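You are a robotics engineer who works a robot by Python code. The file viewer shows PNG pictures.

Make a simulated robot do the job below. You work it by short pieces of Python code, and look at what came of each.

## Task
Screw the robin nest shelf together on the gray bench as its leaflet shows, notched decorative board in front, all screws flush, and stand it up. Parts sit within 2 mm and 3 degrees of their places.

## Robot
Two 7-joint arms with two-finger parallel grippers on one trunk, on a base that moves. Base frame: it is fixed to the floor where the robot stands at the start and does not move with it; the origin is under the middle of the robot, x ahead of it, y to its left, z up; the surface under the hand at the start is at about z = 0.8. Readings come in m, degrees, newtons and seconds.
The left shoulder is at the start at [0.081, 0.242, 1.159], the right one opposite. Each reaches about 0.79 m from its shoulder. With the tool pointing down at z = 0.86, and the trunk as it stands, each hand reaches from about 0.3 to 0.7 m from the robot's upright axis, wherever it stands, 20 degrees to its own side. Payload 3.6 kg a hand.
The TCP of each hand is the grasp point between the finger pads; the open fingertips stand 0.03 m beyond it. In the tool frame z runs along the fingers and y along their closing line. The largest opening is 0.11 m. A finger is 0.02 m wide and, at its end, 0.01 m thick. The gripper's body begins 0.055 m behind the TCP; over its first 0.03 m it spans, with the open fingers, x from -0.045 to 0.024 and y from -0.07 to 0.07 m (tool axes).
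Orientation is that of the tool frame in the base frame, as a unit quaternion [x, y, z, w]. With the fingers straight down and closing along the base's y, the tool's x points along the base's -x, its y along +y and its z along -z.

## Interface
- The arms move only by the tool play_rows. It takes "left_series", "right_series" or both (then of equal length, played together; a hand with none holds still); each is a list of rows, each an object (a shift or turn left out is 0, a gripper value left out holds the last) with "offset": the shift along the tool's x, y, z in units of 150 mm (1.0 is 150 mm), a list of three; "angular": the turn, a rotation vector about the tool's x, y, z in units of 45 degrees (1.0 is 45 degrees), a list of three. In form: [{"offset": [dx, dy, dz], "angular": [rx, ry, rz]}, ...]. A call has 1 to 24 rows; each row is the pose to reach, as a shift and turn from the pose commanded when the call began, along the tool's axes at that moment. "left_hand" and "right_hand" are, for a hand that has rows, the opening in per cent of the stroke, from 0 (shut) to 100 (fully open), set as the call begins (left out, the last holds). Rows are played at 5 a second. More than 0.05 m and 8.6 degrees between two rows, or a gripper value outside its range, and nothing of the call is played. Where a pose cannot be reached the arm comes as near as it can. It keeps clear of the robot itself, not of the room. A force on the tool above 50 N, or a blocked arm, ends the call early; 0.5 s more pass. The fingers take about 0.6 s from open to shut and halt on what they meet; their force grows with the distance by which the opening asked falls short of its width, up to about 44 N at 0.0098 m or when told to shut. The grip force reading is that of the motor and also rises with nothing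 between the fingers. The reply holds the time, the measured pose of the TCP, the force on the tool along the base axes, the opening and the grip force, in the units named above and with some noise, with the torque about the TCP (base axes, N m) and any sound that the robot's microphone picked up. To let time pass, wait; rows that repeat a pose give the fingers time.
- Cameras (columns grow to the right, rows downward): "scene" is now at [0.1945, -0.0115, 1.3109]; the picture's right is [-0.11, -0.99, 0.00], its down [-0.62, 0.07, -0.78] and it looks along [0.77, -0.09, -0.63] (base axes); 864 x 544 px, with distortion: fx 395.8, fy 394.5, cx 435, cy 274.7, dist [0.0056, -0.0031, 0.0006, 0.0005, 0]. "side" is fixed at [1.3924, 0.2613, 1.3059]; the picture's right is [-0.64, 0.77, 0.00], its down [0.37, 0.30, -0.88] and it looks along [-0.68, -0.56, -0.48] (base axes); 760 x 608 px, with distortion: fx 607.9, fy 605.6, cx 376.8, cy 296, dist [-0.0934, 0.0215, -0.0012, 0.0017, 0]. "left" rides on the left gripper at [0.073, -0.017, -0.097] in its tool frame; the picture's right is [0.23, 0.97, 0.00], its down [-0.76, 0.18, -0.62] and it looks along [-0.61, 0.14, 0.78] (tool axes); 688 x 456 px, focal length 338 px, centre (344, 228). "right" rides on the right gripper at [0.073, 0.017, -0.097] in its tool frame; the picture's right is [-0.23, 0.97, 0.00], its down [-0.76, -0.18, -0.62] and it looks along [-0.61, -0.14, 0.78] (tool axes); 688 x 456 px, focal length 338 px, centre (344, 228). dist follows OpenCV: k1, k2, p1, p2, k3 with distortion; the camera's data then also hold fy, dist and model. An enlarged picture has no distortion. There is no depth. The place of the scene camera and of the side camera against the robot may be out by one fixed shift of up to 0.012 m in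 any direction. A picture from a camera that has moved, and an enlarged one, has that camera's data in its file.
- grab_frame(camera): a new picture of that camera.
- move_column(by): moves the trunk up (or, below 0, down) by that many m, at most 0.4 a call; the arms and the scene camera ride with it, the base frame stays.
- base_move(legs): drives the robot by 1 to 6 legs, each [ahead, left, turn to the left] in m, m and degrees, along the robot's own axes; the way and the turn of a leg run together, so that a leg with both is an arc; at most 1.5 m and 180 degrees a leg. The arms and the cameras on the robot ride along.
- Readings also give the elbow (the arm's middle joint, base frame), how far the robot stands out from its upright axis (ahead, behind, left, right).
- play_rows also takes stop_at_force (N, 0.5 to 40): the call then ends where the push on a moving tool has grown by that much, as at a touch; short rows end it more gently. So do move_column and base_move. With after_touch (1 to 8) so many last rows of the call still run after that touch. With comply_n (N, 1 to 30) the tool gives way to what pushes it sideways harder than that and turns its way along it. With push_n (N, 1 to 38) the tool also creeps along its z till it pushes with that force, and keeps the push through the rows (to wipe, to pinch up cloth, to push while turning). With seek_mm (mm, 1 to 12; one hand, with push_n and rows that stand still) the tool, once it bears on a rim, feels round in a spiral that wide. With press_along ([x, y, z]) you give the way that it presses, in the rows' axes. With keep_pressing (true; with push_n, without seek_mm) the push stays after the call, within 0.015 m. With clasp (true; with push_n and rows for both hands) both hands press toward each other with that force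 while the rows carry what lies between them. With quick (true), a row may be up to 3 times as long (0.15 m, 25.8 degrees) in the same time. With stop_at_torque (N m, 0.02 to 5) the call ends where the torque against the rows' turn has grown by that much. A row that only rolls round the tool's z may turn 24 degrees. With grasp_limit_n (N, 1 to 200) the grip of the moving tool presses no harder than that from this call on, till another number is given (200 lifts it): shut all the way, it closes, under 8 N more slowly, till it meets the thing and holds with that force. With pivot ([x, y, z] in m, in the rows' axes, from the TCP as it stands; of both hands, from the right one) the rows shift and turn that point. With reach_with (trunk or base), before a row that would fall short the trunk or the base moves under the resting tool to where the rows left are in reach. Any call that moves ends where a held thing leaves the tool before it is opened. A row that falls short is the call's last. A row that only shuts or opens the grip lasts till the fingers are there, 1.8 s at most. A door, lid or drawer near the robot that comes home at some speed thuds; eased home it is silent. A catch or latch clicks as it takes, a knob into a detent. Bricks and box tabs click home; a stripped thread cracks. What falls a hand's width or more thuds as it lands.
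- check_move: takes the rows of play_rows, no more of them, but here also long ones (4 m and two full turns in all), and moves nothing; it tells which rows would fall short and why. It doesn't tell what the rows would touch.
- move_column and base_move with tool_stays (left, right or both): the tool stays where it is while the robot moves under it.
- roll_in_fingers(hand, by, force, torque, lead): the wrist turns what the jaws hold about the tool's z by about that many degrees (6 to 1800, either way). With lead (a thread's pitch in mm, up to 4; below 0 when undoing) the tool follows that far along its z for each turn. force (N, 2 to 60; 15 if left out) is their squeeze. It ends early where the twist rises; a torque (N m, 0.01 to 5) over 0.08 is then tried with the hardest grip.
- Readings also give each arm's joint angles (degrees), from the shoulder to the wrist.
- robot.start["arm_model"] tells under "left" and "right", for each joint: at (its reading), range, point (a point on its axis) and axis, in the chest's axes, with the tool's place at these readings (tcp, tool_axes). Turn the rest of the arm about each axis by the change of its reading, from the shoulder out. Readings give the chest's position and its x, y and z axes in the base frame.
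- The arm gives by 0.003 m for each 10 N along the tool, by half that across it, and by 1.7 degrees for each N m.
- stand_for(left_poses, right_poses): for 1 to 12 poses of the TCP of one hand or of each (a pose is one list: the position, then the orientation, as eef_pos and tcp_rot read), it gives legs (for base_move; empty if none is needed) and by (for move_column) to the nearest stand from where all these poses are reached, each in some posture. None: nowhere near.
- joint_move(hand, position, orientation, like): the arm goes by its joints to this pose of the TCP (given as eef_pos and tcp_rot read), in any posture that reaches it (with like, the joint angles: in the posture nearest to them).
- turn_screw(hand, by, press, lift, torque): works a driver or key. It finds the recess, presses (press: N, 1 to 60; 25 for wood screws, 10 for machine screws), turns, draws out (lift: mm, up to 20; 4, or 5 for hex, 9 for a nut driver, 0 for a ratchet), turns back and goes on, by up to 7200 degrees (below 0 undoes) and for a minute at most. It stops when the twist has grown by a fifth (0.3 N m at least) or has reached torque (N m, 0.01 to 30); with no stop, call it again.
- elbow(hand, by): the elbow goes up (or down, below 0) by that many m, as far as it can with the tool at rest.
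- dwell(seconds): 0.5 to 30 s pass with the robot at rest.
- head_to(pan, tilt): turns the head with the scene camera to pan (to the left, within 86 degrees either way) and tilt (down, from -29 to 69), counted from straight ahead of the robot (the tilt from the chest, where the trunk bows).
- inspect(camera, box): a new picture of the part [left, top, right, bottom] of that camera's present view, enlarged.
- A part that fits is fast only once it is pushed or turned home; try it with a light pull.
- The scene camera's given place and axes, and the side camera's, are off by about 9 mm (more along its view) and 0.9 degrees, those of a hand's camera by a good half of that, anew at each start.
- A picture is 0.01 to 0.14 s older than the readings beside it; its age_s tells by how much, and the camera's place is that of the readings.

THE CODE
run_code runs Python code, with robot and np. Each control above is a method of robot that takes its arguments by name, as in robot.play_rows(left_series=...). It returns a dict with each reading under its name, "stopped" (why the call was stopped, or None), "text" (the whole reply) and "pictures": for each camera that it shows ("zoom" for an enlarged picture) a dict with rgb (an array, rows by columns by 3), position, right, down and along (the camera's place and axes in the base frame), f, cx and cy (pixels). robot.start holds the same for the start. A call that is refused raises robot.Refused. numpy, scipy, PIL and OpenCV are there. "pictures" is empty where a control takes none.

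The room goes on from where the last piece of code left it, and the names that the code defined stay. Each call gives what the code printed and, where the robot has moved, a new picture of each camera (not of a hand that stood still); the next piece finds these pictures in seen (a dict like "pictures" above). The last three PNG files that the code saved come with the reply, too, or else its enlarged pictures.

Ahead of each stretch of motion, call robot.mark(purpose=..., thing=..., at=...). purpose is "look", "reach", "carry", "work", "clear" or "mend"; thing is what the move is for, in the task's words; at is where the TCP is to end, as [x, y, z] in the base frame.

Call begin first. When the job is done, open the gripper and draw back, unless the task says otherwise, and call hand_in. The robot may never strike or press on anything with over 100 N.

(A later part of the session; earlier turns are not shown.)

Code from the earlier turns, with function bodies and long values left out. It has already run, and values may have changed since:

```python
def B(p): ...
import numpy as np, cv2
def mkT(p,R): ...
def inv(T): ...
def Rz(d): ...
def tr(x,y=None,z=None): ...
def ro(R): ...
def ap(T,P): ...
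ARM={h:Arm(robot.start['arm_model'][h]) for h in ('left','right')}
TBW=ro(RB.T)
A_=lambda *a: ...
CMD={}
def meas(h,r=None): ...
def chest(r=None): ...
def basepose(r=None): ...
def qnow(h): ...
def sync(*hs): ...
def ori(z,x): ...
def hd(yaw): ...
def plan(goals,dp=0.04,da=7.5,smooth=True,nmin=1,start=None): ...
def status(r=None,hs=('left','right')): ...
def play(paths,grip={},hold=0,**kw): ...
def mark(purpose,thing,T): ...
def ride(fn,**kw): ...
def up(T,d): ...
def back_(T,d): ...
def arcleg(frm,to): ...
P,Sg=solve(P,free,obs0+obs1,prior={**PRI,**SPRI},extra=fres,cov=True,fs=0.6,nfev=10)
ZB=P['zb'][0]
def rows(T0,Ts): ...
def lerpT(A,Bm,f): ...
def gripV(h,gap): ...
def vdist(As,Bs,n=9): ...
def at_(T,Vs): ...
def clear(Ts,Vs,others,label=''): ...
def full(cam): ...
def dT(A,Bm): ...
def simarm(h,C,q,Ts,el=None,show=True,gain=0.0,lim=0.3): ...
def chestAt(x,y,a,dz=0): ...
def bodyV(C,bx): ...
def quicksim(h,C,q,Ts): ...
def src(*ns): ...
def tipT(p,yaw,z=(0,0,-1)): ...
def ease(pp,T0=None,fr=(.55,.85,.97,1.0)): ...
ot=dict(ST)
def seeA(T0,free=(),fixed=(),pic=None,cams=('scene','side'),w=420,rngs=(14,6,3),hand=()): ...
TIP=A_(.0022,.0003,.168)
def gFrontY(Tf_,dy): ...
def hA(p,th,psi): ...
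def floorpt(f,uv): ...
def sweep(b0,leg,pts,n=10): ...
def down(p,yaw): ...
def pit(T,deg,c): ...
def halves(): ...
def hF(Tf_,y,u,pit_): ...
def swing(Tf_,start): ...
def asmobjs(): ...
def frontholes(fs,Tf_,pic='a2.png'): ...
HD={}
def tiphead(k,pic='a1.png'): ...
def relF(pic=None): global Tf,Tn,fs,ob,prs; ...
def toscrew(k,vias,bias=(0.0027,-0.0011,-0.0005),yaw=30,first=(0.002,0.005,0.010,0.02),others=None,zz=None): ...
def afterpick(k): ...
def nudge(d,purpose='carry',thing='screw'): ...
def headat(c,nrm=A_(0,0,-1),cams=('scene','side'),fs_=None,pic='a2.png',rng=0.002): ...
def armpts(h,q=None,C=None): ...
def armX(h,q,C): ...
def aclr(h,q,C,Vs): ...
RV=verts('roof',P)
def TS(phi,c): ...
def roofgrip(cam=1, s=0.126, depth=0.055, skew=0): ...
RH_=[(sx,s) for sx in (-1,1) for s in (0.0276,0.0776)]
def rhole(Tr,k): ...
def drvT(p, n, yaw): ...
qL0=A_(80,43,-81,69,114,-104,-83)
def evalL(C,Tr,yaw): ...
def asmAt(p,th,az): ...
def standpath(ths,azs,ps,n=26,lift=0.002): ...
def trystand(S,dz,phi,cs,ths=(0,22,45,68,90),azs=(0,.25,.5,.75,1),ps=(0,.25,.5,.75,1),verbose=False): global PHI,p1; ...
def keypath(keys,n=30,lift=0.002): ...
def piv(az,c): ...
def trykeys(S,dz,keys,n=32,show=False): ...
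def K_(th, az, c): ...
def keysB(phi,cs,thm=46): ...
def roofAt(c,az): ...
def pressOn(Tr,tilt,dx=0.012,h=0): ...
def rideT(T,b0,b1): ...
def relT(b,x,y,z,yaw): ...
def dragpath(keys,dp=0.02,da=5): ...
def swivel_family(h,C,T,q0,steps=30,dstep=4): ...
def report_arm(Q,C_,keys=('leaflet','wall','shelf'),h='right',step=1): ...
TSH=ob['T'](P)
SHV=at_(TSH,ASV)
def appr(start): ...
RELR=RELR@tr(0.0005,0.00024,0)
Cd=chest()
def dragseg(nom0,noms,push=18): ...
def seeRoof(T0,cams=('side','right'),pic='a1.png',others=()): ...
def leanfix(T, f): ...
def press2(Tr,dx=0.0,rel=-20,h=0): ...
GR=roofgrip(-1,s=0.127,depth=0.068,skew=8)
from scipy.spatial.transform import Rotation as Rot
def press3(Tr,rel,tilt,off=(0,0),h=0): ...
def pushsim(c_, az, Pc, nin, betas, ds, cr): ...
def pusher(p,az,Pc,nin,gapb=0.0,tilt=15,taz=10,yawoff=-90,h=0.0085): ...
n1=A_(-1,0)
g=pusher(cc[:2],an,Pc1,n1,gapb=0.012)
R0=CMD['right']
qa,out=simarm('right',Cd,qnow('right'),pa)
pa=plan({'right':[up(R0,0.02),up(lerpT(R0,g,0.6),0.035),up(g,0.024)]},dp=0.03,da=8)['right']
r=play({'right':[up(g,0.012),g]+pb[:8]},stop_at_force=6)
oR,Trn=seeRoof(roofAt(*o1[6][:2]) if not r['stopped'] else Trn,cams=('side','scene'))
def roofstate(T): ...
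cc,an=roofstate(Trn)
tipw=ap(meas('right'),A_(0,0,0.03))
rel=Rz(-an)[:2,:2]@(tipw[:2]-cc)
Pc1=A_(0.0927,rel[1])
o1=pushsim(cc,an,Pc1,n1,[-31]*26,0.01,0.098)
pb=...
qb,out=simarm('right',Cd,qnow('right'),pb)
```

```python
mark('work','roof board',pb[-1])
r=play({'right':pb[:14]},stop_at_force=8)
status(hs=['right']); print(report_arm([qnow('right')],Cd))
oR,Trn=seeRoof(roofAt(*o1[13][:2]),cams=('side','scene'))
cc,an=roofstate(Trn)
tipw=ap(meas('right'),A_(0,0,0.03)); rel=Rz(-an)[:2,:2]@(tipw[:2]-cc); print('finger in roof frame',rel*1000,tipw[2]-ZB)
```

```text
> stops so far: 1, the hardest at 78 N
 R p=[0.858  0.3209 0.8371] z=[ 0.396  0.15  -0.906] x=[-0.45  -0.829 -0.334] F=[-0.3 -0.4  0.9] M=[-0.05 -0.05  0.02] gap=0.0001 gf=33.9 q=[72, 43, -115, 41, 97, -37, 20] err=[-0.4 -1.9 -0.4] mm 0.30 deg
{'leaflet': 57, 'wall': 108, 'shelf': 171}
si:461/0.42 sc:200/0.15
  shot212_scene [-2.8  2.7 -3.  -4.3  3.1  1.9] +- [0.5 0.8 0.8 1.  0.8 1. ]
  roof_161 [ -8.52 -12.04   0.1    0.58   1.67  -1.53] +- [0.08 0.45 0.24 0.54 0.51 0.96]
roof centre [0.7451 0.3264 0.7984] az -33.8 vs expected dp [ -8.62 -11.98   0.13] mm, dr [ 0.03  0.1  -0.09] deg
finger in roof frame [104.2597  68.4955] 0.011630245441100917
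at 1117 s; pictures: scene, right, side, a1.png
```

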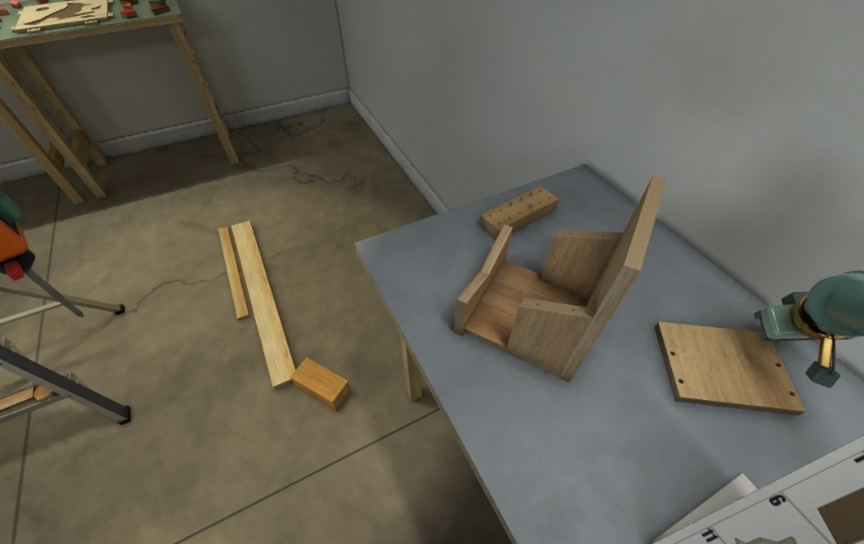

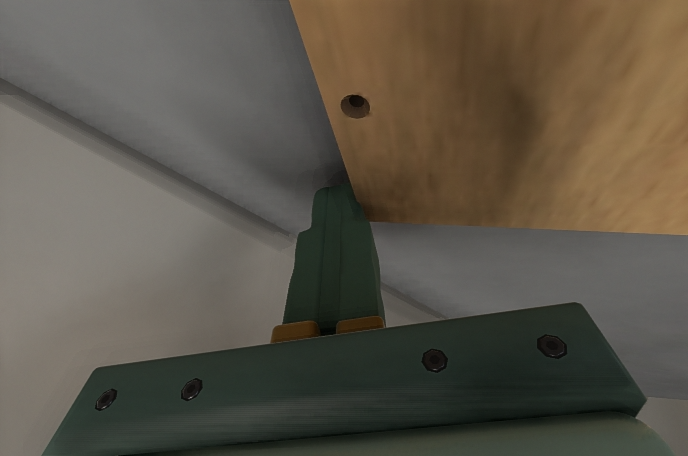

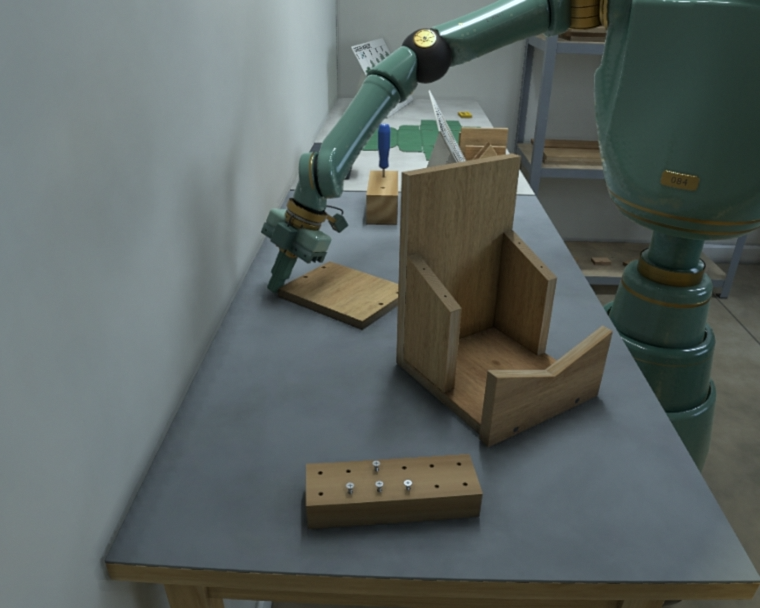

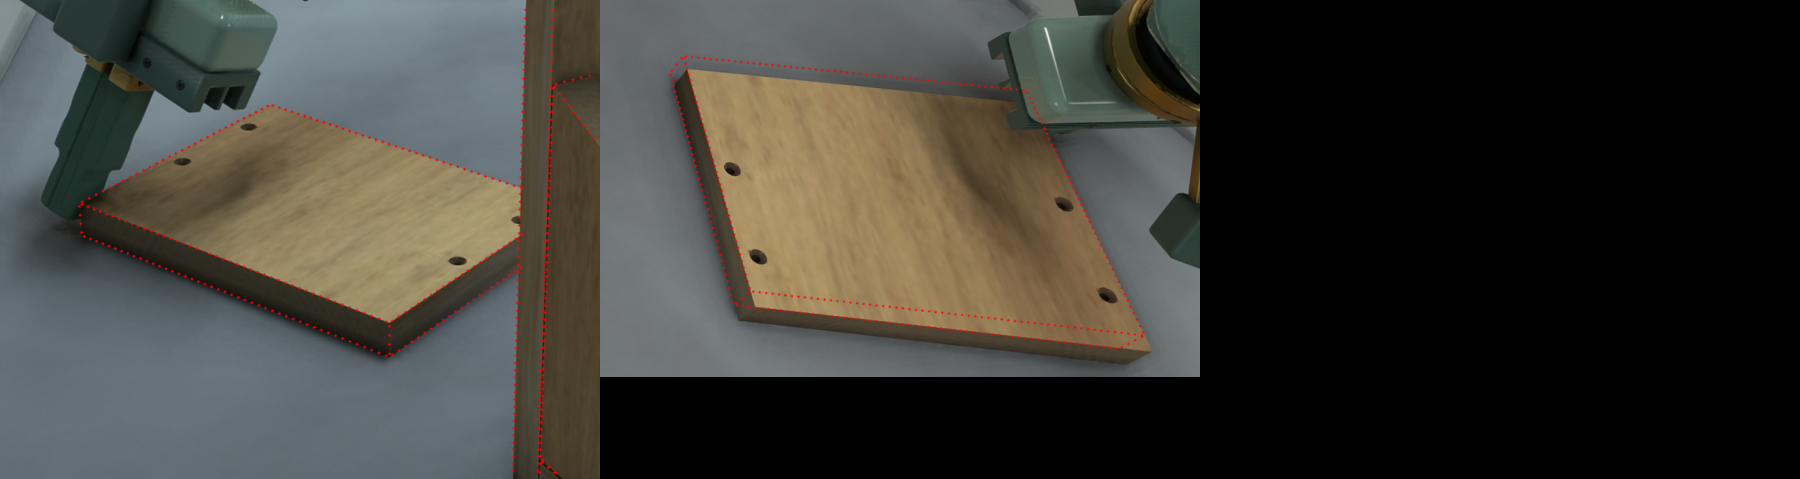

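```python
oR,Trn=seeRoof(roofAt((0.7445,0.321),-33.8),cams=('side','scene','right'))
cc,an=roofstate(Trn)
rel=Rz(-an)[:2,:2]@(tipw[:2]-cc); print('finger in roof frame',rel*1000)
def slidesim(c_,az,Px,Py,betas,ds,cr,sgn=-1):
    # frictionless finger on the +x edge; Py = contact place along the edge
    p=np.array(c_[:2],float); th=np.radians(az); out=[]
    for b in betas:
        v=Rz(b)[:2,:2]@A_(-1,0)*ds
        k_=Py/cr**2; f=-v[0]/(1+Py*k_); w=f*k_
        p=p+Rz(np.degrees(th+w/2))[:2,:2]@A_(-f,0); th+=w
        Py+=v[1]-w*Px
        out.append((p.copy(),np.degrees(th),Py))
    return out
for b in (-10,-15,-20):
    o2=slidesim(cc,an,0.103,rel[1]-0.006,[b]*18,0.01,0.098)
    print(b,[(p.round(3).tolist(),round(a),round(y*1e3)) for p,a,y in o2[2::3]])
    print('   stick',[(p.round(3).tolist(),round(a),round(y)) for p,a,y in pushsim(cc,an,A_(0.0927,rel[1]-0.006),n1,[b]*18,0.01,0.098)[2::3]])
```

```text
si:465/0.39 sc:333/0.09 ri:107/0.06
  shot212_scene [-1.1 -0.7 -0.9 -1.   0.7  0.8] +- [0.4 0.7 0.5 0.8 0.7 0.7]
  shot213_right [-1.2 -0.9  0.1  1.2  0.3  0.5] +- [0.3 0.5 1.3 2.2 1.5 1.2]
  roof_162 [ 0.71  4.84 -0.22  0.39  0.86  0.96] +- [0.07 0.41 0.22 0.51 0.47 0.79]
roof centre [0.7452 0.3258 0.7981] az -33.7 vs expected dp [ 0.75  4.81 -0.21] mm, dr [0.02 0.05 0.05] deg
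finger in roof frame [103.9361  68.8344]
-10 [([0.727, 0.337], -26, 54), ([0.705, 0.345], -19, 47), ([0.682, 0.352], -12, 40), ([0.656, 0.356], -7, 35), ([0.63, 0.358], -1, 31), ([0.603, 0.357], 3, 27)]
   stick [([0.723, 0.334], -28, 11), ([0.7, 0.339], -22, 11), ([0.677, 0.342], -16, 11), ([0.654, 0.342], -10, 11), ([0.631, 0.341], -3, 11), ([0.608, 0.336], 3, 11)]
-15 [([0.727, 0.336], -26, 57), ([0.707, 0.345], -19, 52), ([0.685, 0.351], -12, 47), ([0.661, 0.354], -6, 43), ([0.637, 0.355], 1, 40), ([0.612, 0.354], 6, 37)]
   stick [([0.725, 0.334], -27, 8), ([0.704, 0.341], -21, 8), ([0.682, 0.344], -14, 8), ([0.66, 0.346], -7, 8), ([0.638, 0.344], -1, 8), ([0.617, 0.341], 6, 8)]
-20 [([0.728, 0.336], -26, 60), ([0.709, 0.344], -19, 57), ([0.688, 0.35], -12, 54), ([0.667, 0.353], -5, 52), ([0.645, 0.353], 2, 50), ([0.622, 0.351], 8, 49)]
   stick [([0.727, 0.335], -27, 3), ([0.708, 0.342], -20, 3), ([0.688, 0.347], -13, 3), ([0.667, 0.349], -6, 3), ([0.647, 0.348], 1, 3), ([0.627, 0.346], 9, 3)]
at 1117 s; pictures: a1.png
```

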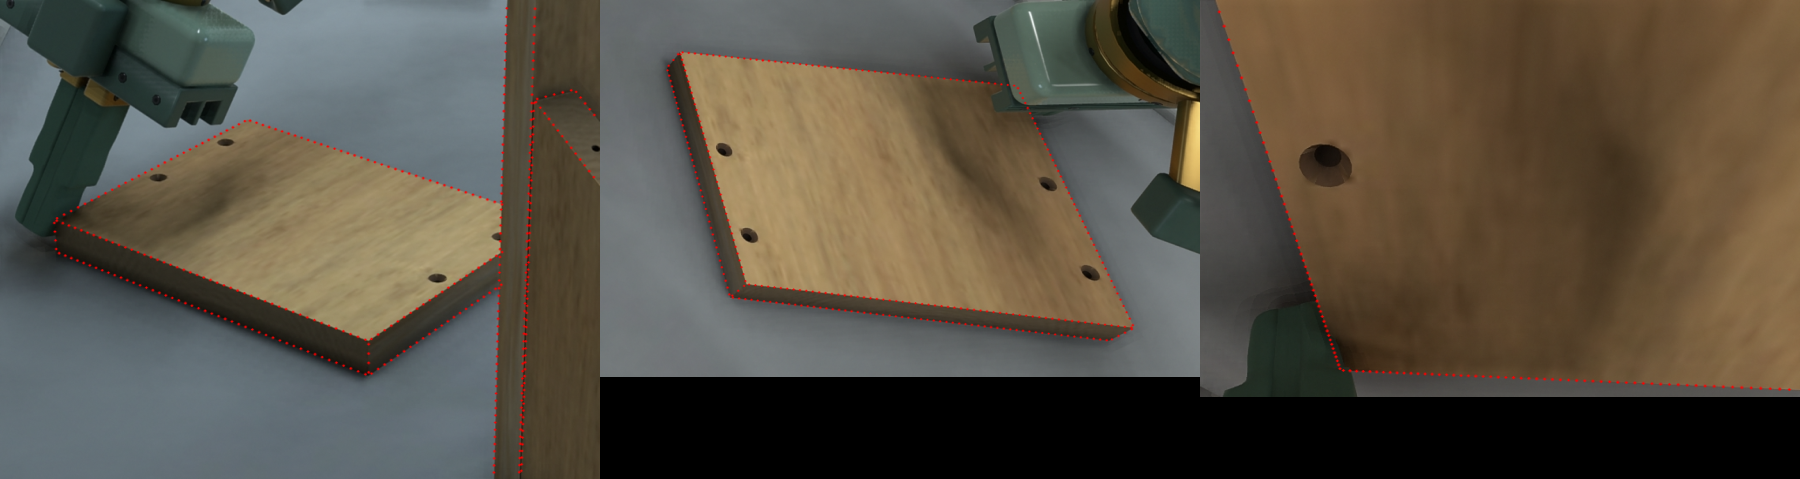

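```python
o2=slidesim(cc,an,0.103,rel[1]-0.006,[-16]*6+[-20]*13,0.01,0.098)
print([(p.round(3).tolist(),round(a),round(y*1e3)) for p,a,y in o2[2::2]])
clear([roofAt(p,a) for p,a,_ in o2],[RV],{k_:ot[k_] for k_ in ('leaflet','shelf')})
pb=[pusher(p,a,A_(0.0937,y+0.006),n1,tilt=25-3*min(1,(i+1)/12),taz=21+10*min(1,(i+1)/12),h=0.0115) for i,(p,a,y) in enumerate(o2)]
qb,out=simarm('right',Cd,qnow('right'),pb); print([round(1e3*aclr('right',o[0],Cd,ot['leaflet'])) for o in out],[round(1e3*aclr('right',o[0],Cd,SHV[:1])) for o in out])
Q_,em,mg=quicksim('right',Cd,qnow('right'),pb); print([round(1e3*aclr('right',x,Cd,ot['leaflet'])) for x in Q_])
clear(pb,gripV('right',0.0),{'bench':ot['bench'],'leaf':ot['leaflet'],'shelf':SHV})
print(dT(pb[0],CMD['right']))
```

```text
[([0.727, 0.336], -26, 58), ([0.714, 0.342], -21, 54), ([0.7, 0.347], -17, 52), ([0.686, 0.35], -12, 51), ([0.671, 0.353], -8, 50), ([0.656, 0.354], -3, 48), ([0.641, 0.355], 1, 47), ([0.626, 0.354], 5, 47), ([0.611, 0.352], 10, 46)]
clear  19 {'leaflet': '62@18', 'shelf': '16@18'}
R err 0.000 end [75, 40, -112, 71, 72, -52, 23] min [72, 40, -114, 41, 72, -52, 17] max [75, 42, -112, 71, 97, -37, 23] elbow [0.61 0.15 1.19] wrist [0.63 0.38 1.01]
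[55, 53, 51, 49, 47, 44, 43, 41, 39, 37, 36, 34, 32, 30, 28, 26, 24, 22, 20] [164, 157, 150, 144, 137, 131, 125, 118, 112, 106, 101, 95, 89, 84, 78, 73, 68, 63, 58]
[55, 53, 52, 50, 48, 46, 45, 44, 42, 41, 40, 39, 38, 36, 35, 34, 33, 33, 32]
clear  19 {'bench': '5@0', 'leaf': '85@18', 'shelf': '40@18'}
dp [-6.72  5.38 -0.44] mm, dr [-0.54  0.06  2.38] deg
at 1117 s; pictures: none, as the robot has not moved
```

```python
pb=[pusher(p,a,A_(0.0937-0.001*min(1,(i+1)/19),y+0.006-0.002*min(1,(i+1)/19)),n1,tilt=25-13*min(1,(i+1)/19),taz=21+4*min(1,(i+1)/12),h=0.0115-0.0015*(i+1)/19) for i,(p,a,y) in enumerate(o2)]
qb,out=simarm('right',Cd,qnow('right'),pb); print([round(1e3*aclr('right',o[0],Cd,ot['leaflet'])) for o in out],[round(1e3*aclr('right',o[0],Cd,SHV[:1])) for o in out])
clear(pb,gripV('right',0.0),{'bench':ot['bench'],'leaf':ot['leaflet'],'shelf':SHV})
mark('work','roof board',pb[-1])
r=play({'right':pb[:15]},stop_at_force=8)
status(hs=['right']); print(report_arm([qnow('right')],Cd))
oR,Trn=seeRoof(roofAt(*o2[14][:2]),cams=('side','scene','right'))
cc,an=roofstate(Trn)
tipw=ap(meas('right'),A_(0,0,0.03)); rel=Rz(-an)[:2,:2]@(tipw[:2]-cc); print('finger in roof frame',rel*1000,tipw[2]-ZB)
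```

```text
R err 0.000 end [74, 36, -109, 60, 93, -58, 6] min [71, 36, -114, 41, 93, -58, 6] max [74, 42, -109, 60, 98, -38, 17] elbow [0.6  0.17 1.19] wrist [0.66 0.4  1.02]
[56, 54, 53, 51, 50, 49, 48, 47, 47, 46, 46, 45, 45, 44, 44, 43, 43, 42, 42] [163, 155, 147, 139, 132, 124, 117, 109, 102, 95, 88, 81, 75, 68, 62, 56, 50, 45, 40]
clear  19 {'bench': '5@0', 'leaf': '104@18', 'shelf': '38@18'}
  > stops so far: 1, the hardest at 78 N
 R p=[0.7377 0.4048 0.8364] z=[ 0.228  0.11  -0.968] x=[ 0.041 -0.994 -0.103] F=[0.7 0.7 0. ] M=[-0.04  0.    0.03] gap=0.0001 gf=34.2 q=[77, 36, -116, 55, 97, -51, 7] err=[ 1.  -0.5 -1.2] mm 0.30 deg
{'leaflet': 51, 'wall': 196, 'shelf': 62}
si:438/0.66 sc:434/0.09 ri:77/0.05
  shot214_scene [-0.2  0.7  0.   0.3  1.2 -0.2] +- [0.4 0.4 0.4 0.7 0.8 0.9]
  shot215_right [-1.4  0.3  0.1 -0.1  0.2 -1.4] +- [0.3 0.4 1.3 2.2 1.9 1.4]
  roof_163 [  2.81 -16.44  -0.3   -0.09   1.05  26.65] +- [0.19 0.17 0.11 0.58 0.73 1.13]
roof centre [0.644  0.3382 0.798 ] az 2.7 vs expected dp [  4.67 -16.38  -0.3 ] mm, dr [-0.01  0.06  1.53] deg
finger in roof frame [103.6202  65.1397] 0.00908135364312046
at 1123 s; pictures: scene, right, side, a1.png
```

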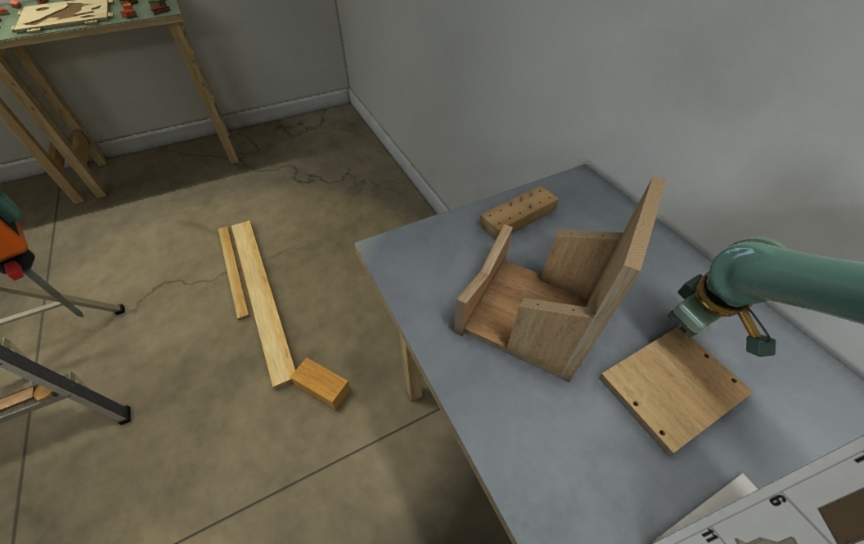

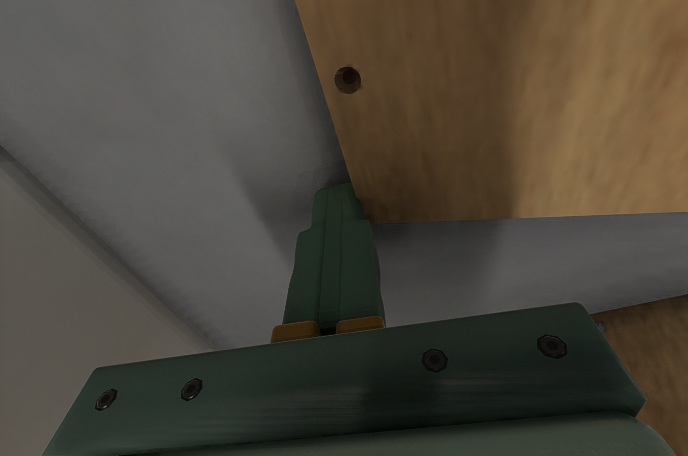

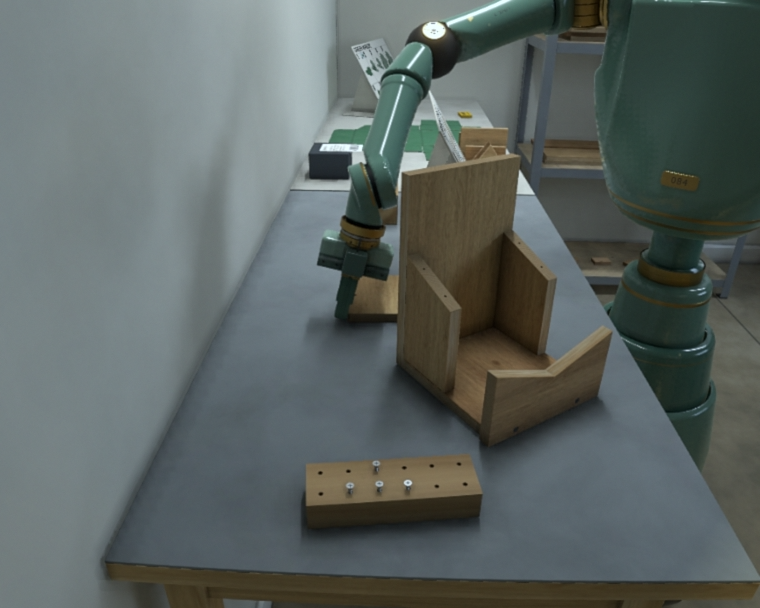

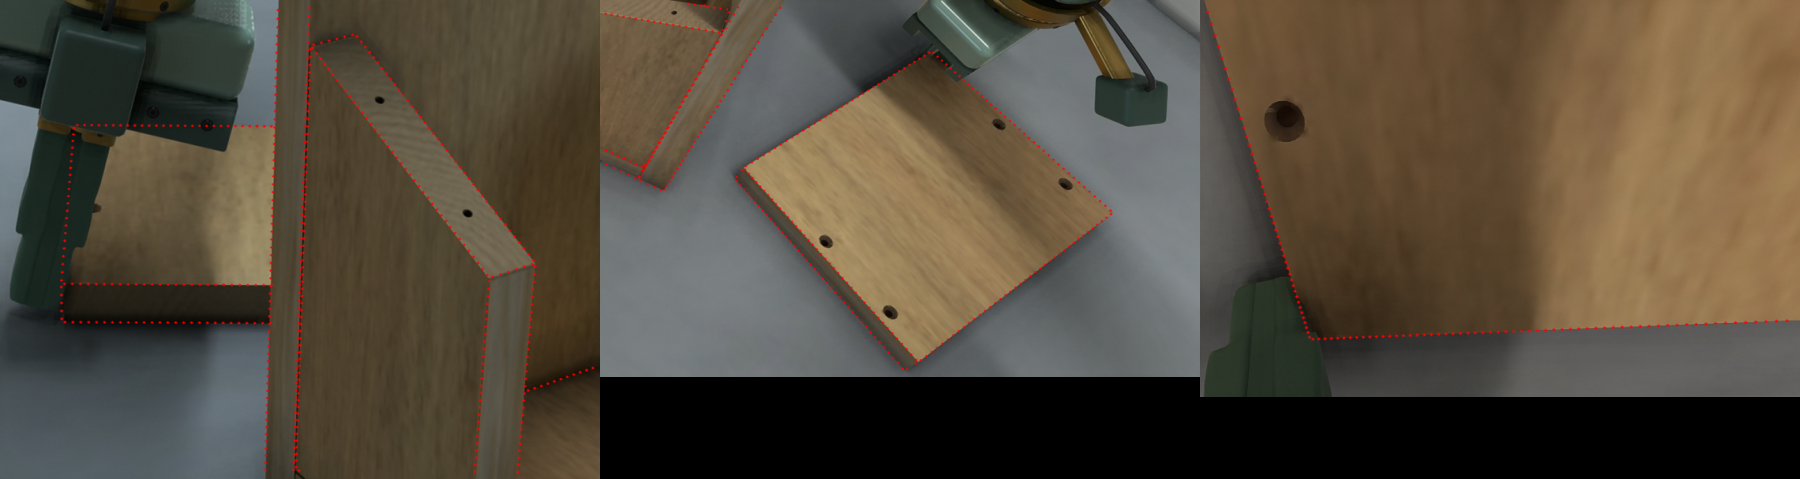

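```python
o3=pushsim(cc,an,A_(0.0927,0.060),n1,[-8]*3,0.0105,0.10)
print([(p.round(3).tolist(),round(a,1)) for p,a,_ in o3])
R0=CMD['right']
pb=[tr(*(A_(*p,0)))@ro(Rz(a-an))@tr(*(-A_(*cc,0)))@R0 for p,a,_ in o3]
Q_,em,mg=quicksim('right',Cd,qnow('right'),pb); print(report_arm(Q_,Cd)); clear(pb,gripV('right',0.0),{'leaf':ot['leaflet'],'shelf':SHV})
cE,aE=o3[-1][:2]
def hook(p,az,tilt,gapb=0.0,cam=1,h=0.006):
    a=np.radians(tilt); z=-np.cos(a)*A_(0,0,1)+np.sin(a)*hd(az)
    c=A_(p[0],p[1],0)+hd(az)*(0.0927+0.01/np.cos(a)+(0.0172-h-0.01*np.sin(a))*np.tan(a)+gapb)
    return mkT(c+A_(0,0,ZB+h+0.01*np.sin(a))-0.03*z,ori(z,cam*hd(az)))
def carpath(p,az,segs,ds=0.012):
    out=[]; p=np.array(p,float)
    for L_,da in segs:
        n=int(round(L_/ds))
        for i in range(n):
            p=p-hd(az+da/n/2)[:2]*L_/n; az+=da/n; out.append((p.copy(),az))
    return out
cp=carpath(cE,aE,[(0.17,0),(0.125,12)])
print(cp[-1]); clear([roofAt(*x) for x in cp],[RV],{k_:ot[k_] for k_ in ('leaflet','shelf')})
for S3 in [(0.075,0.56,5),(0.085,0.55,8)]:
  C3=chestAt(*S3,0.12)
  for cam in (1,-1):
    trv=down(A_(0.66,0.33,1.11),-70 if cam==1 else -110)
    p_=plan({'right':[up(tr(0.012,0,0)@pb[-1],0.05),down(A_(0.70,0.35,1.0),-80 if cam==1 else -95),trv]},start={'right':pb[-1]})['right']
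    Qa,em,mg=quicksim('right',Cd,Q_[-1],p_)
    t3=rideT(trv,basepose(),S3)
    h0=hook(cE,aE,28,0.012,cam)
    pa=plan({'right':[tr(-0.03,0,0.17)@hook(cE,aE,20,0.012,cam),up(h0,0.03),h0]},start={'right':t3})['right']
    print(S3,cam,t3[:3,3].round(3),report_arm(Qa,Cd)); qa,out=simarm('right',C3,Qa[-1],pa); print('  ',len(pa),report_arm([o[0] for o in out],C3))
    clear(pa,gripV('right',0.09),{k_:ot[k_] for k_ in ('leaflet','shelf')})
    sE=[hook(p,a,28-20*min(1,(i+1)/20),0,cam) for i,(p,a) in enumerate(cp)]
    qe,out=simarm('right',C3,qa,sE); print('  ',report_arm([o[0] for o in out],C3))
    clear(sE,gripV('right',0.09),{k_:ot[k_] for k_ in ('leaflet','shelf','bench')})
```

```text
[([0.636, 0.336], np.float64(4.6)), ([0.628, 0.333], np.float64(6.6)), ([0.62, 0.331], np.float64(8.5))]
{'leaflet': 43, 'wall': 206, 'shelf': 57}
clear  3 {'leaf': '91@2', 'shelf': '52@2'}
(array([0.3307, 0.2741]), np.float64(20.534977539315125))
clear  24 {'leaflet': '26@16', 'shelf': '32@15'}
(0.075, 0.56, 5) 1 [0.566 0.237 1.11 ] {'leaflet': 64, 'wall': 191, 'shelf': 63}
R err 0.000 end [67, 28, -94, 52, 73, -43, -133] min [67, 28, -114, 52, 73, -100, -133] max [115, 60, -93, 99, 128, -43, 7] elbow [0.41 0.22 1.14] wrist [0.64 0.33 1.  ]
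   22 {'leaflet': 50, 'wall': 251, 'shelf': 40}
clear  22 {'leaflet': '26@0', 'shelf': '70@21'}
R err 0.000 end [60, 62, -104, 117, 62, -66, -106] min [60, 33, -104, 61, 62, -66, -126] max [67, 62, -95, 117, 70, -45, -106] elbow [0.3  0.07 1.18] wrist [0.4  0.3  1.02]
   {'leaflet': 50, 'wall': 275, 'shelf': 29}
clear  24 {'leaflet': '45@22', 'shelf': '37@17', 'bench': '6@0'}
(0.075, 0.56, 5) -1 [0.566 0.237 1.11 ] {'leaflet': 64, 'wall': 191, 'shelf': 63}
R err 0.000 end [73, 27, -110, 52, 81, -36, 49] min [73, 27, -118, 52, 81, -91, 49] max [116, 56, -110, 96, 126, -36, 58] elbow [0.42 0.23 1.17] wrist [0.64 0.33 1.  ]
   10 {'leaflet': 54, 'wall': 250, 'shelf': 41}
clear  10 {'leaflet': '8@0', 'shelf': '70@9'}
R err 0.000 end [67, 61, -112, 117, 61, -63, 76] min [67, 31, -112, 61, 61, -63, 58] max [75, 61, -111, 117, 75, -38, 77] elbow [0.32 0.08 1.19] wrist [0.4  0.3  1.02]
   {'leaflet': 54, 'wall': 275, 'shelf': 32}
clear  24 {'leaflet': '45@22', 'shelf': '37@17', 'bench': '6@0'}
(0.085, 0.55, 8) 1 [0.592 0.253 1.11 ] {'leaflet': 64, 'wall': 191, 'shelf': 63}
R err 0.000 end [67, 34, -96, 61, 68, -44, -123] min [67, 34, -114, 61, 68, -100, -123] max [115, 60, -95, 100, 128, -44, 7] elbow [0.43 0.2  1.15] wrist [0.64 0.33 1.  ]
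   22 {'leaflet': 36, 'wall': 251, 'shelf': 45}
clear  22 {'leaflet': '53@0', 'shelf': '70@21'}
R err 0.000 end [58, 64, -104, 121, 58, -67, -101] min [58, 38, -104, 69, 58, -67, -117] max [66, 64, -97, 121, 66, -47, -100] elbow [0.33 0.07 1.18] wrist [0.4  0.3  1.02]
   {'leaflet': 39, 'wall': 275, 'shelf': 35}
clear  24 {'leaflet': '45@22', 'shelf': '37@17', 'bench': '6@0'}
(0.085, 0.55, 8) -1 [0.592 0.253 1.11 ] {'leaflet': 64, 'wall': 191, 'shelf': 63}
R err 0.000 end [75, 33, -112, 61, 72, -37, 62] min [75, 33, -118, 61, 72, -90, 52] max [115, 57, -112, 97, 125, -37, 65] elbow [0.44 0.21 1.18] wrist [0.64 0.33 1.  ]
   9 {'leaflet': 41, 'wall': 250, 'shelf': 47}
clear  9 {'leaflet': '37@0', 'shelf': '70@8'}
R err 0.000 end [65, 64, -112, 121, 57, -64, 82] min [65, 37, -113, 69, 57, -64, 68] max [75, 64, -111, 121, 67, -39, 82] elbow [0.34 0.07 1.19] wrist [0.4  0.3  1.02]
   {'leaflet': 42, 'wall': 275, 'shelf': 39}
clear  24 {'leaflet': '45@22', 'shelf': '37@17', 'bench': '6@0'}
at 1123 s; pictures: none, as the robot has not moved
```

```python
def pose7(T):
    Tb=B(T) if False else None
    return T
src('W'); src('B'); src('meas'); src('check')
```

```text
W (p) np .array p float (2) RB .T @ RET

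B (p) np .array p float (2) RB @ RET

meas (h, r=None) | r copy1 if_true ; LAST 'r' [] =>r TBW tcpT r, h (2) @ RET

check (goals, dp=0.04, da=7.5, smooth=True) | plan goals, dp da, smooth (4) =>paths len next iter paths .values (0) (1) (1) (1) =>n np .unique np .linspace 0 n 1 - min n 24 (2) (3) .round (0) .astype int (1) (1) =>idx | robot .check_move () bmap0 paths .items (0) h p i bmap0 for un2 =>h, p h '_series' + rows CMD h [] idx i L0 for =>i, p i [] app << END =>i (2) map_add2 << END =>i =>p =>h dict_merge1 (1) =>r print 'check(%d rows):' n % r 'text' [] (2) ; r RET
at 1123 s; pictures: none, as the robot has not moved
```

```python
def pose7(T):
    Tb=inv(TBW)@T
    return [float(x) for x in np.r_[Tb[:3,3],Rot.from_matrix(Tb[:3,:3]).as_quat()]]
def standtest(S,Ts,h='right'):
    r=robot.stand_for(**{h+'_poses':[pose7(rideT(T,S,basepose())) for T in Ts]})
    return r['text'] if isinstance(r,dict) else r
S3=(0.08,0.555,6.5); C3=chestAt(*S3,0.12)
Tpk=roofAt(*cp[-1]); gpk=Tpk@GR
Trf=TSH@RELR
for name,Ts in [('pick',[gpk,back_(gpk,0.08)]),('place',[Trf@GR,Trf@tr(0,0.01,0.03)@GR]),('hook',[hook(cE,aE,28,0.012,-1)])]:
    print(name,standtest(S3,Ts))
print('L',standtest(S3,[drvT(rhole(Trf,k_)+d*Trf[:3,2],Trf[:3,2],30) for k_ in RH_ for d in (0,0.06)]+[tipT(HD[(4,1)],30)],'left'))
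print(evalL(C3,Trf,30))
```

```text
pick legs: []
by: -0.1
place legs: []
by: 0.0
hook legs: []
by: -0.2
L legs: [[0.075, 0.0, 0.0]]
by: -0.1
(0, [(0, 25, np.float64(0.38)), (0, 18, np.float64(0.34)), (0, 25, np.float64(0.46)), (0, 25, np.float64(0.43))], array([ 85.,  27., -75., 101., 109., -96., -55.]))
at 1123 s; pictures: scene, side
```

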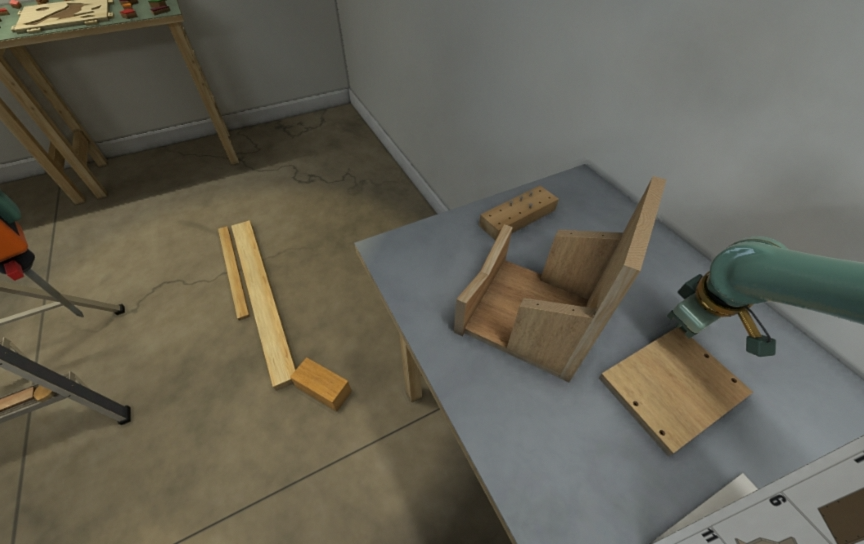

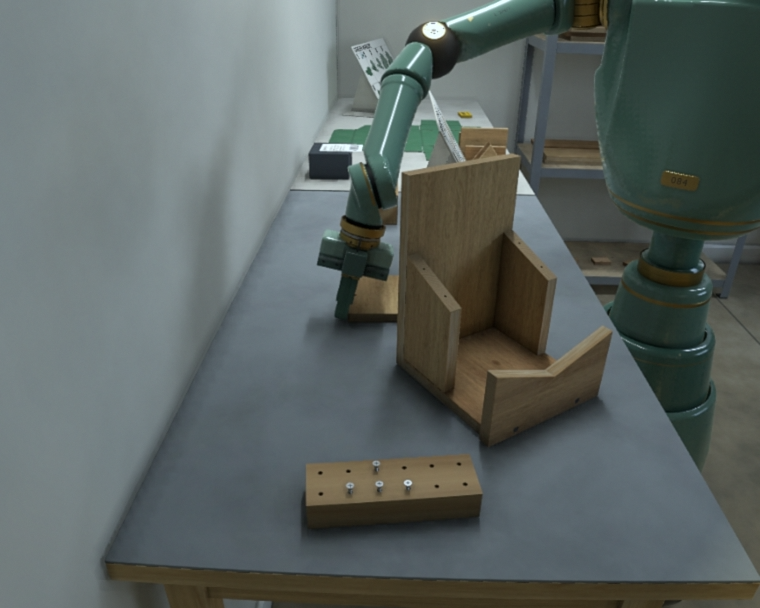

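```python
S3=(0.092,0.56,0.0); C3=chestAt(*S3,0.12)
print(evalL(C3,Trf,30),'place',standtest(S3,[Trf@GR,Trf@tr(0,0.01,0.03)@GR]))
print('(4,1)',ARM['left'].ik(inv(C3)@tipT(HD[(4,1)],30),qL0,it=40,margin=4))
trv=down(A_(0.66,0.385,1.13),-115)
p_=plan({'right':[up(tr(0.012,0.003,0)@pb[-1],0.045),down(A_(0.705,0.39,1.02),-98),trv]},start={'right':pb[-1]})['right']
Qa,em,mg=quicksim('right',Cd,Q_[-1],p_); print(len(p_),em,Qa[-1].round(),report_arm(Qa,Cd)); clear(p_,gripV('right',0.09),{k_:ot[k_] for k_ in ('leaflet','shelf')})
b0=basepose(); leg=arcleg(b0,S3); sw=sweep(b0,leg,None,12)
clear([T@trv for T,_ in sw],gripV('right',0.09),{k_:ot[k_] for k_ in ('leaflet','shelf')})
print([ (T@trv)[:2,3].round(2).tolist() for T,_ in sw]); print([b.round(2).tolist() for _,b in sw[::2]])
print('arm',[round(1e3*aclr('right',Qa[-1],T@Cd,SHV+ot['leaflet'])) for T,_ in sw])
print('body',[round(1e3*vdist(bodyV(T@chest(),b),SHV+ot['leaflet'])) for T,b in sw])
print('Ltip',[ap(T@CMD['left'],TIP).round(2).tolist() for T,_ in sw[::3]])
t3=rideT(trv,b0,S3)
h0=hook(cE,aE,28,0.012,-1)
pa=plan({'right':[down(A_(0.60,0.30,1.125),-172),tr(-0.03,0,0.15)@hook(cE,aE,20,0.012,-1),up(h0,0.03),h0]},start={'right':t3})['right']
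qa,out=simarm('right',C3,Qa[-1],pa); print('  ',len(pa),report_arm([o[0] for o in out],C3))
clear(pa,gripV('right',0.09),{k_:ot[k_] for k_ in ('leaflet','shelf')})
sE=[hook(p,a,28-20*min(1,(i+1)/20),0,-1) for i,(p,a) in enumerate(cp)]
qe,out=simarm('right',C3,qa,sE); print('  ',report_arm([o[0] for o in out],C3))
```

```text
(0, [(0, 22, np.float64(0.35)), (0, 11, np.float64(0.3)), (0, 22, np.float64(0.42)), (0, 23, np.float64(0.39))], array([ 87.,  37., -78., 111., 109., -94., -49.])) place legs: []
by: 0.0
(4,1) (array([  81.8899,   26.5887,  -80.7075,   54.4796,  111.6943, -104.5456,  -89.784 ]), np.float64(2.2251142749465127e-06))
8 1.581331907879372e-05 [ 118.   50. -120.   88.  135.  -96.   53.] {'leaflet': 66, 'wall': 185, 'shelf': 60}
clear  8 {'leaflet': '102@0', 'shelf': '56@0'}
clear  13 {'leaflet': '38@12', 'shelf': '67@0'}
[[0.66, 0.38], [0.66, 0.37], [0.66, 0.36], [0.66, 0.34], [0.66, 0.33], [0.65, 0.31], [0.65, 0.3], [0.64, 0.28], [0.64, 0.27], [0.63, 0.26], [0.62, 0.25], [0.61, 0.24], [0.6, 0.23]]
[[0.1, 0.15, 56.4], [0.07, 0.21, 47.0], [0.05, 0.28, 37.6], [0.05, 0.35, 28.2], [0.05, 0.42, 18.8], [0.07, 0.49, 9.4], [0.09, 0.56, 0.0]]
arm [215, 221, 227, 233, 239, 245, 247, 242, 239, 236, 235, 235, 236]
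body [167, 179, 189, 154, 125, 109, 108, 122, 141, 156, 131, 106, 90]
Ltip [[-0.07, 0.68, 1.03], [0.03, 0.8, 1.03], [0.15, 0.9, 1.03], [0.29, 0.96, 1.03], [0.44, 0.99, 1.03]]
R err 0.000 end [73, 21, -109, 50, 80, -37, 48] min [73, 21, -118, 50, 80, -96, 48] max [118, 47, -109, 92, 135, -37, 64] elbow [0.42 0.23 1.16] wrist [0.64 0.33 1.  ]
   11 {'leaflet': 54, 'wall': 250, 'shelf': 40}
clear  11 {'leaflet': '35@0', 'shelf': '70@10'}
R err 0.000 end [68, 56, -112, 116, 63, -65, 75] min [68, 26, -112, 60, 63, -65, 57] max [75, 56, -111, 116, 75, -39, 76] elbow [0.31 0.08 1.18] wrist [0.4  0.3  1.02]
   {'leaflet': 53, 'wall': 275, 'shelf': 31}
at 1123 s; pictures: scene, side
```

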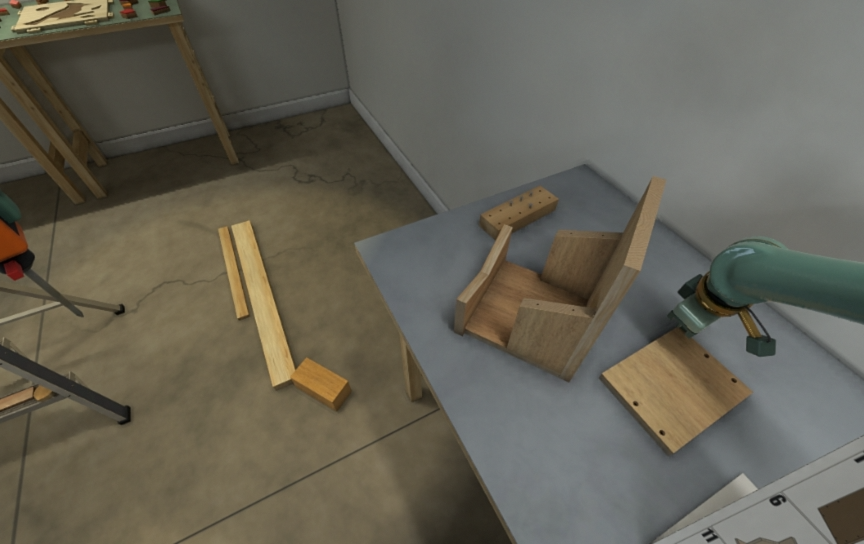

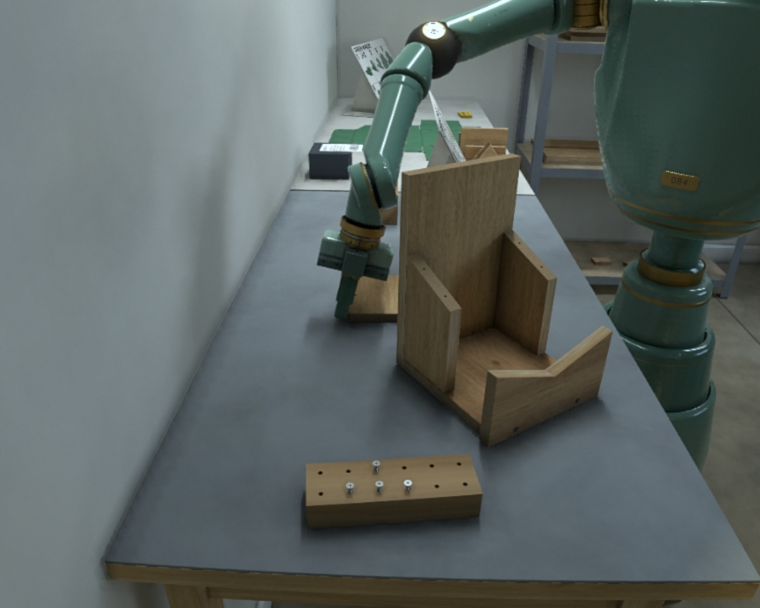

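```python
f=full('scene')
for uv in [(337,409),(349,395),(294,381),(276,388),(415,400)]:
    p=floorpt(f,uv); print(uv,np.round(p,3),round(np.hypot(p[0]-S3[0],p[1]-S3[1]),3))
mark('work','roof board',pb[-1])
r=play({'right':pb},stop_at_force=8)
mark('clear','roof board',trv)
p_=plan({'right':[up(tr(0.012,0.003,0)@CMD['right'],0.045),down(A_(0.705,0.39,1.02),-98),trv]})['right']
r=play({'right':[tr(0.005,0.001,0.008)@CMD['right']]+ease(p_,fr=(0.7,1.0))})
status(hs=['right'])
oR,Trn=seeRoof(roofAt(cE,aE),cams=('side','scene'))
```

```text
(337, 409) [0.11 0.91 0.  ] 0.35
(349, 395) [0.17 0.94 0.  ] 0.388
(294, 381) [0.   1.08 0.  ] 0.528
(276, 388) [-0.06  1.09  0.  ] 0.551
(415, 400) [0.38 0.81 0.  ] 0.381
  > stops so far: 1, the hardest at 78 N
  > stops so far: 1, the hardest at 78 N
 R p=[0.6607 0.3832 1.13  ] z=[-0.003  0.002 -1.   ] x=[-0.426 -0.905 -0.   ] F=[ 0.4 -0.1 -0.3] M=[ 0.   -0.01 -0.02] gap=0.0001 gf=33.9 q=[119, 50, -121, 89, 135, -94, 53] err=[ 0.7 -1.8  0. ] mm 0.30 deg
si:487/0.47 sc:366/0.12
  shot216_scene [-0.2  0.9 -0.6 -0.1  0.4  0.5] +- [0.4 0.6 0.4 0.8 0.7 0.7]
  roof_164 [-0.75 -0.9  -0.43 -0.69  1.68 12.65] +- [0.04 0.12 0.1  0.48 0.74 0.63]
roof centre [0.6189 0.3298 0.7979] az 9.3 vs expected dp [ 0.11 -0.77 -0.4 ] mm, dr [-0.04  0.1   0.72] deg
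at 1128 s; pictures: scene, right, side, a1.png
```

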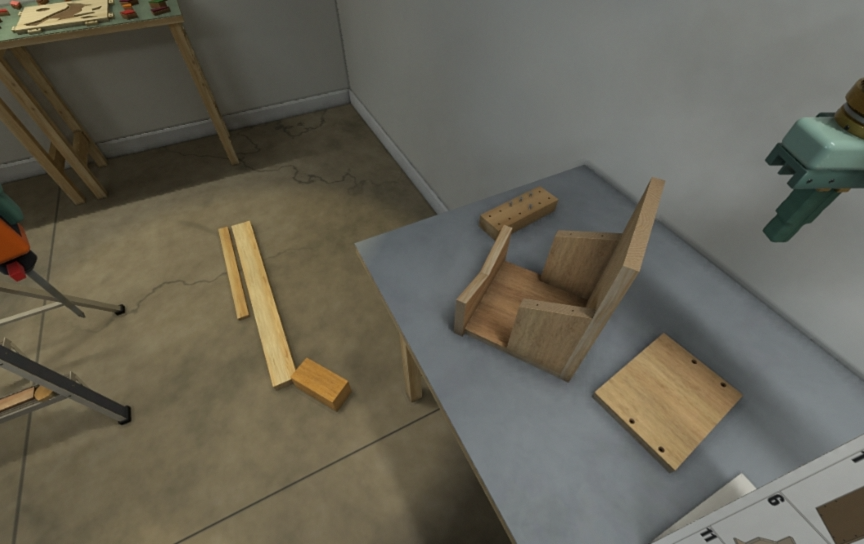

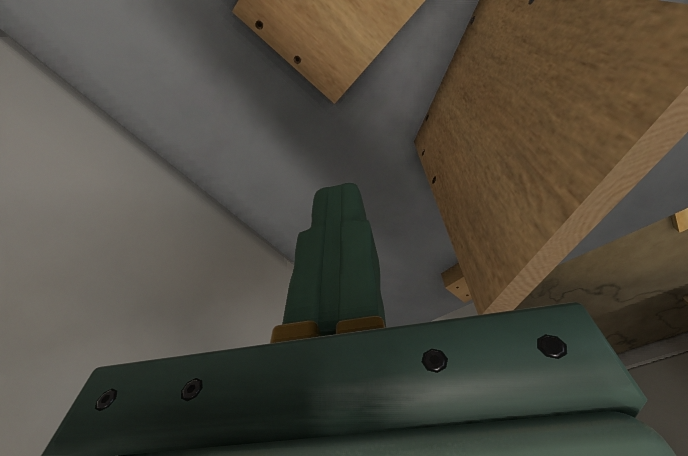

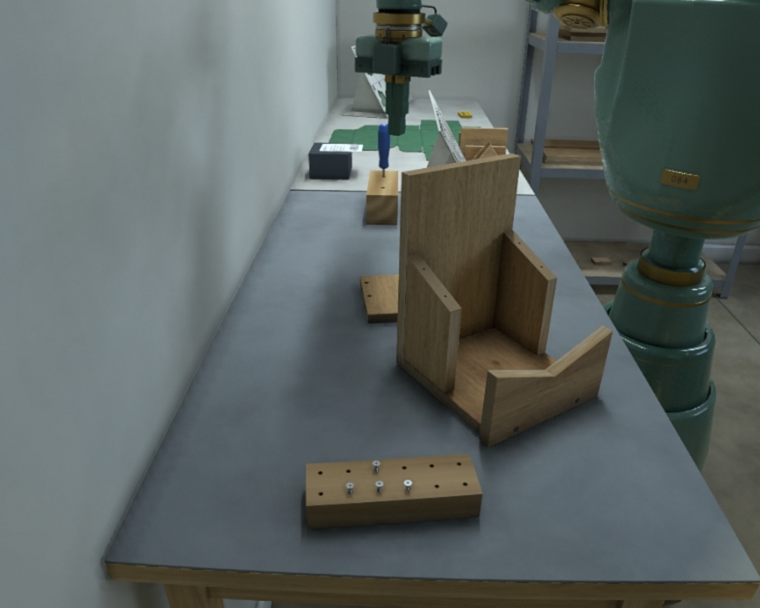

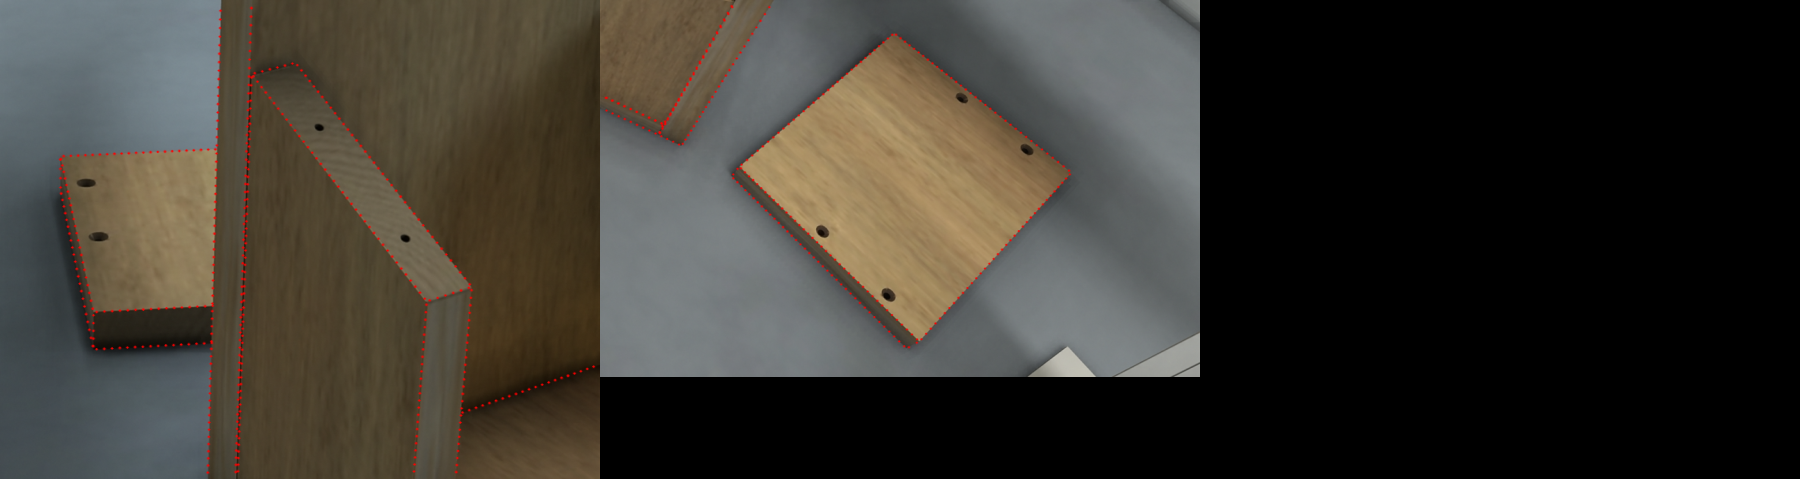

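```python
mark('reach','roof board',t3)
r=ride(robot.base_move,legs=[arcleg(basepose(),S3)])
print(r['stopped'],basepose())
mark('look','roof board',CMD['right'])
r=ride(robot.head_to,pan=0,tilt=57)
status()
ob,fs,prs=seeA(TSH,pic=None); print(dT(ob['T'](P),TSH))
oR,Trn=seeRoof(Trn,cams=('side','scene'))
```

```text
> stops so far: 1, the hardest at 78 N
None [ 0.0967  0.5595 -0.3   ]
  > stops so far: 1, the hardest at 78 N
 L p=[0.4441 0.9925 1.198 ] z=[-0.003 -0.    -1.   ] x=[ 0.663  0.749 -0.002] F=[ 0.1  0.  -2.1] M=[0.   0.05 0.  ] gap=0.0417 gf=43.4 q=[107, 86, -84, 115, 150, -136, -50] err=[0.8 0.9 0.5] mm 0.34 deg
 R p=[0.6015 0.2244 1.1289] z=[-0.     0.004 -1.   ] x=[-0.989 -0.145 -0.   ] F=[-0.7  0.6  0. ] M=[-0.01  0.01  0.02] gap=0.0001 gf=33.8 q=[119, 50, -121, 89, 135, -94, 53] err=[-1.1 -1.6 -0. ] mm 0.30 deg
sc:487/0.23 sc:654/0.27 sc:321/0.30 sc:501/0.33 sc:500/0.29 si:644/0.30 si:660/0.42 si:541/0.45 si:410/0.30 si:484/0.45
  shot217_scene [ 0.3 -0.4  0.1  0.1  1.5 -1.5] +- [0.1 0.2 0.1 0.3 0.3 0.2]
  back_165 [ 0.01  0.02  0.02 -0.04 -0.05  0.01] +- [0.02 0.06 0.04 0.18 0.14 0.15]
dp [0.02 0.01 0.02] mm, dr [-0. -0.  0.] deg
si:484/0.45 sc:500/0.26
  shot217_scene [ 0.8 -0.8  0.4 -0.4  0.7  1.5] +- [0.2 0.1 0.2 0.3 0.4 0.4]
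  roof_166 [-0.03  0.25  0.13 -0.11  0.66 -0.62] +- [0.04 0.13 0.1  0.48 0.66 0.52]
roof centre [0.6188 0.33   0.798 ] az 9.2 vs expected dp [-0.08  0.24  0.13] mm, dr [-0.01  0.04 -0.04] deg
at 1132 s; pictures: scene, right, left, side, a1.png
```

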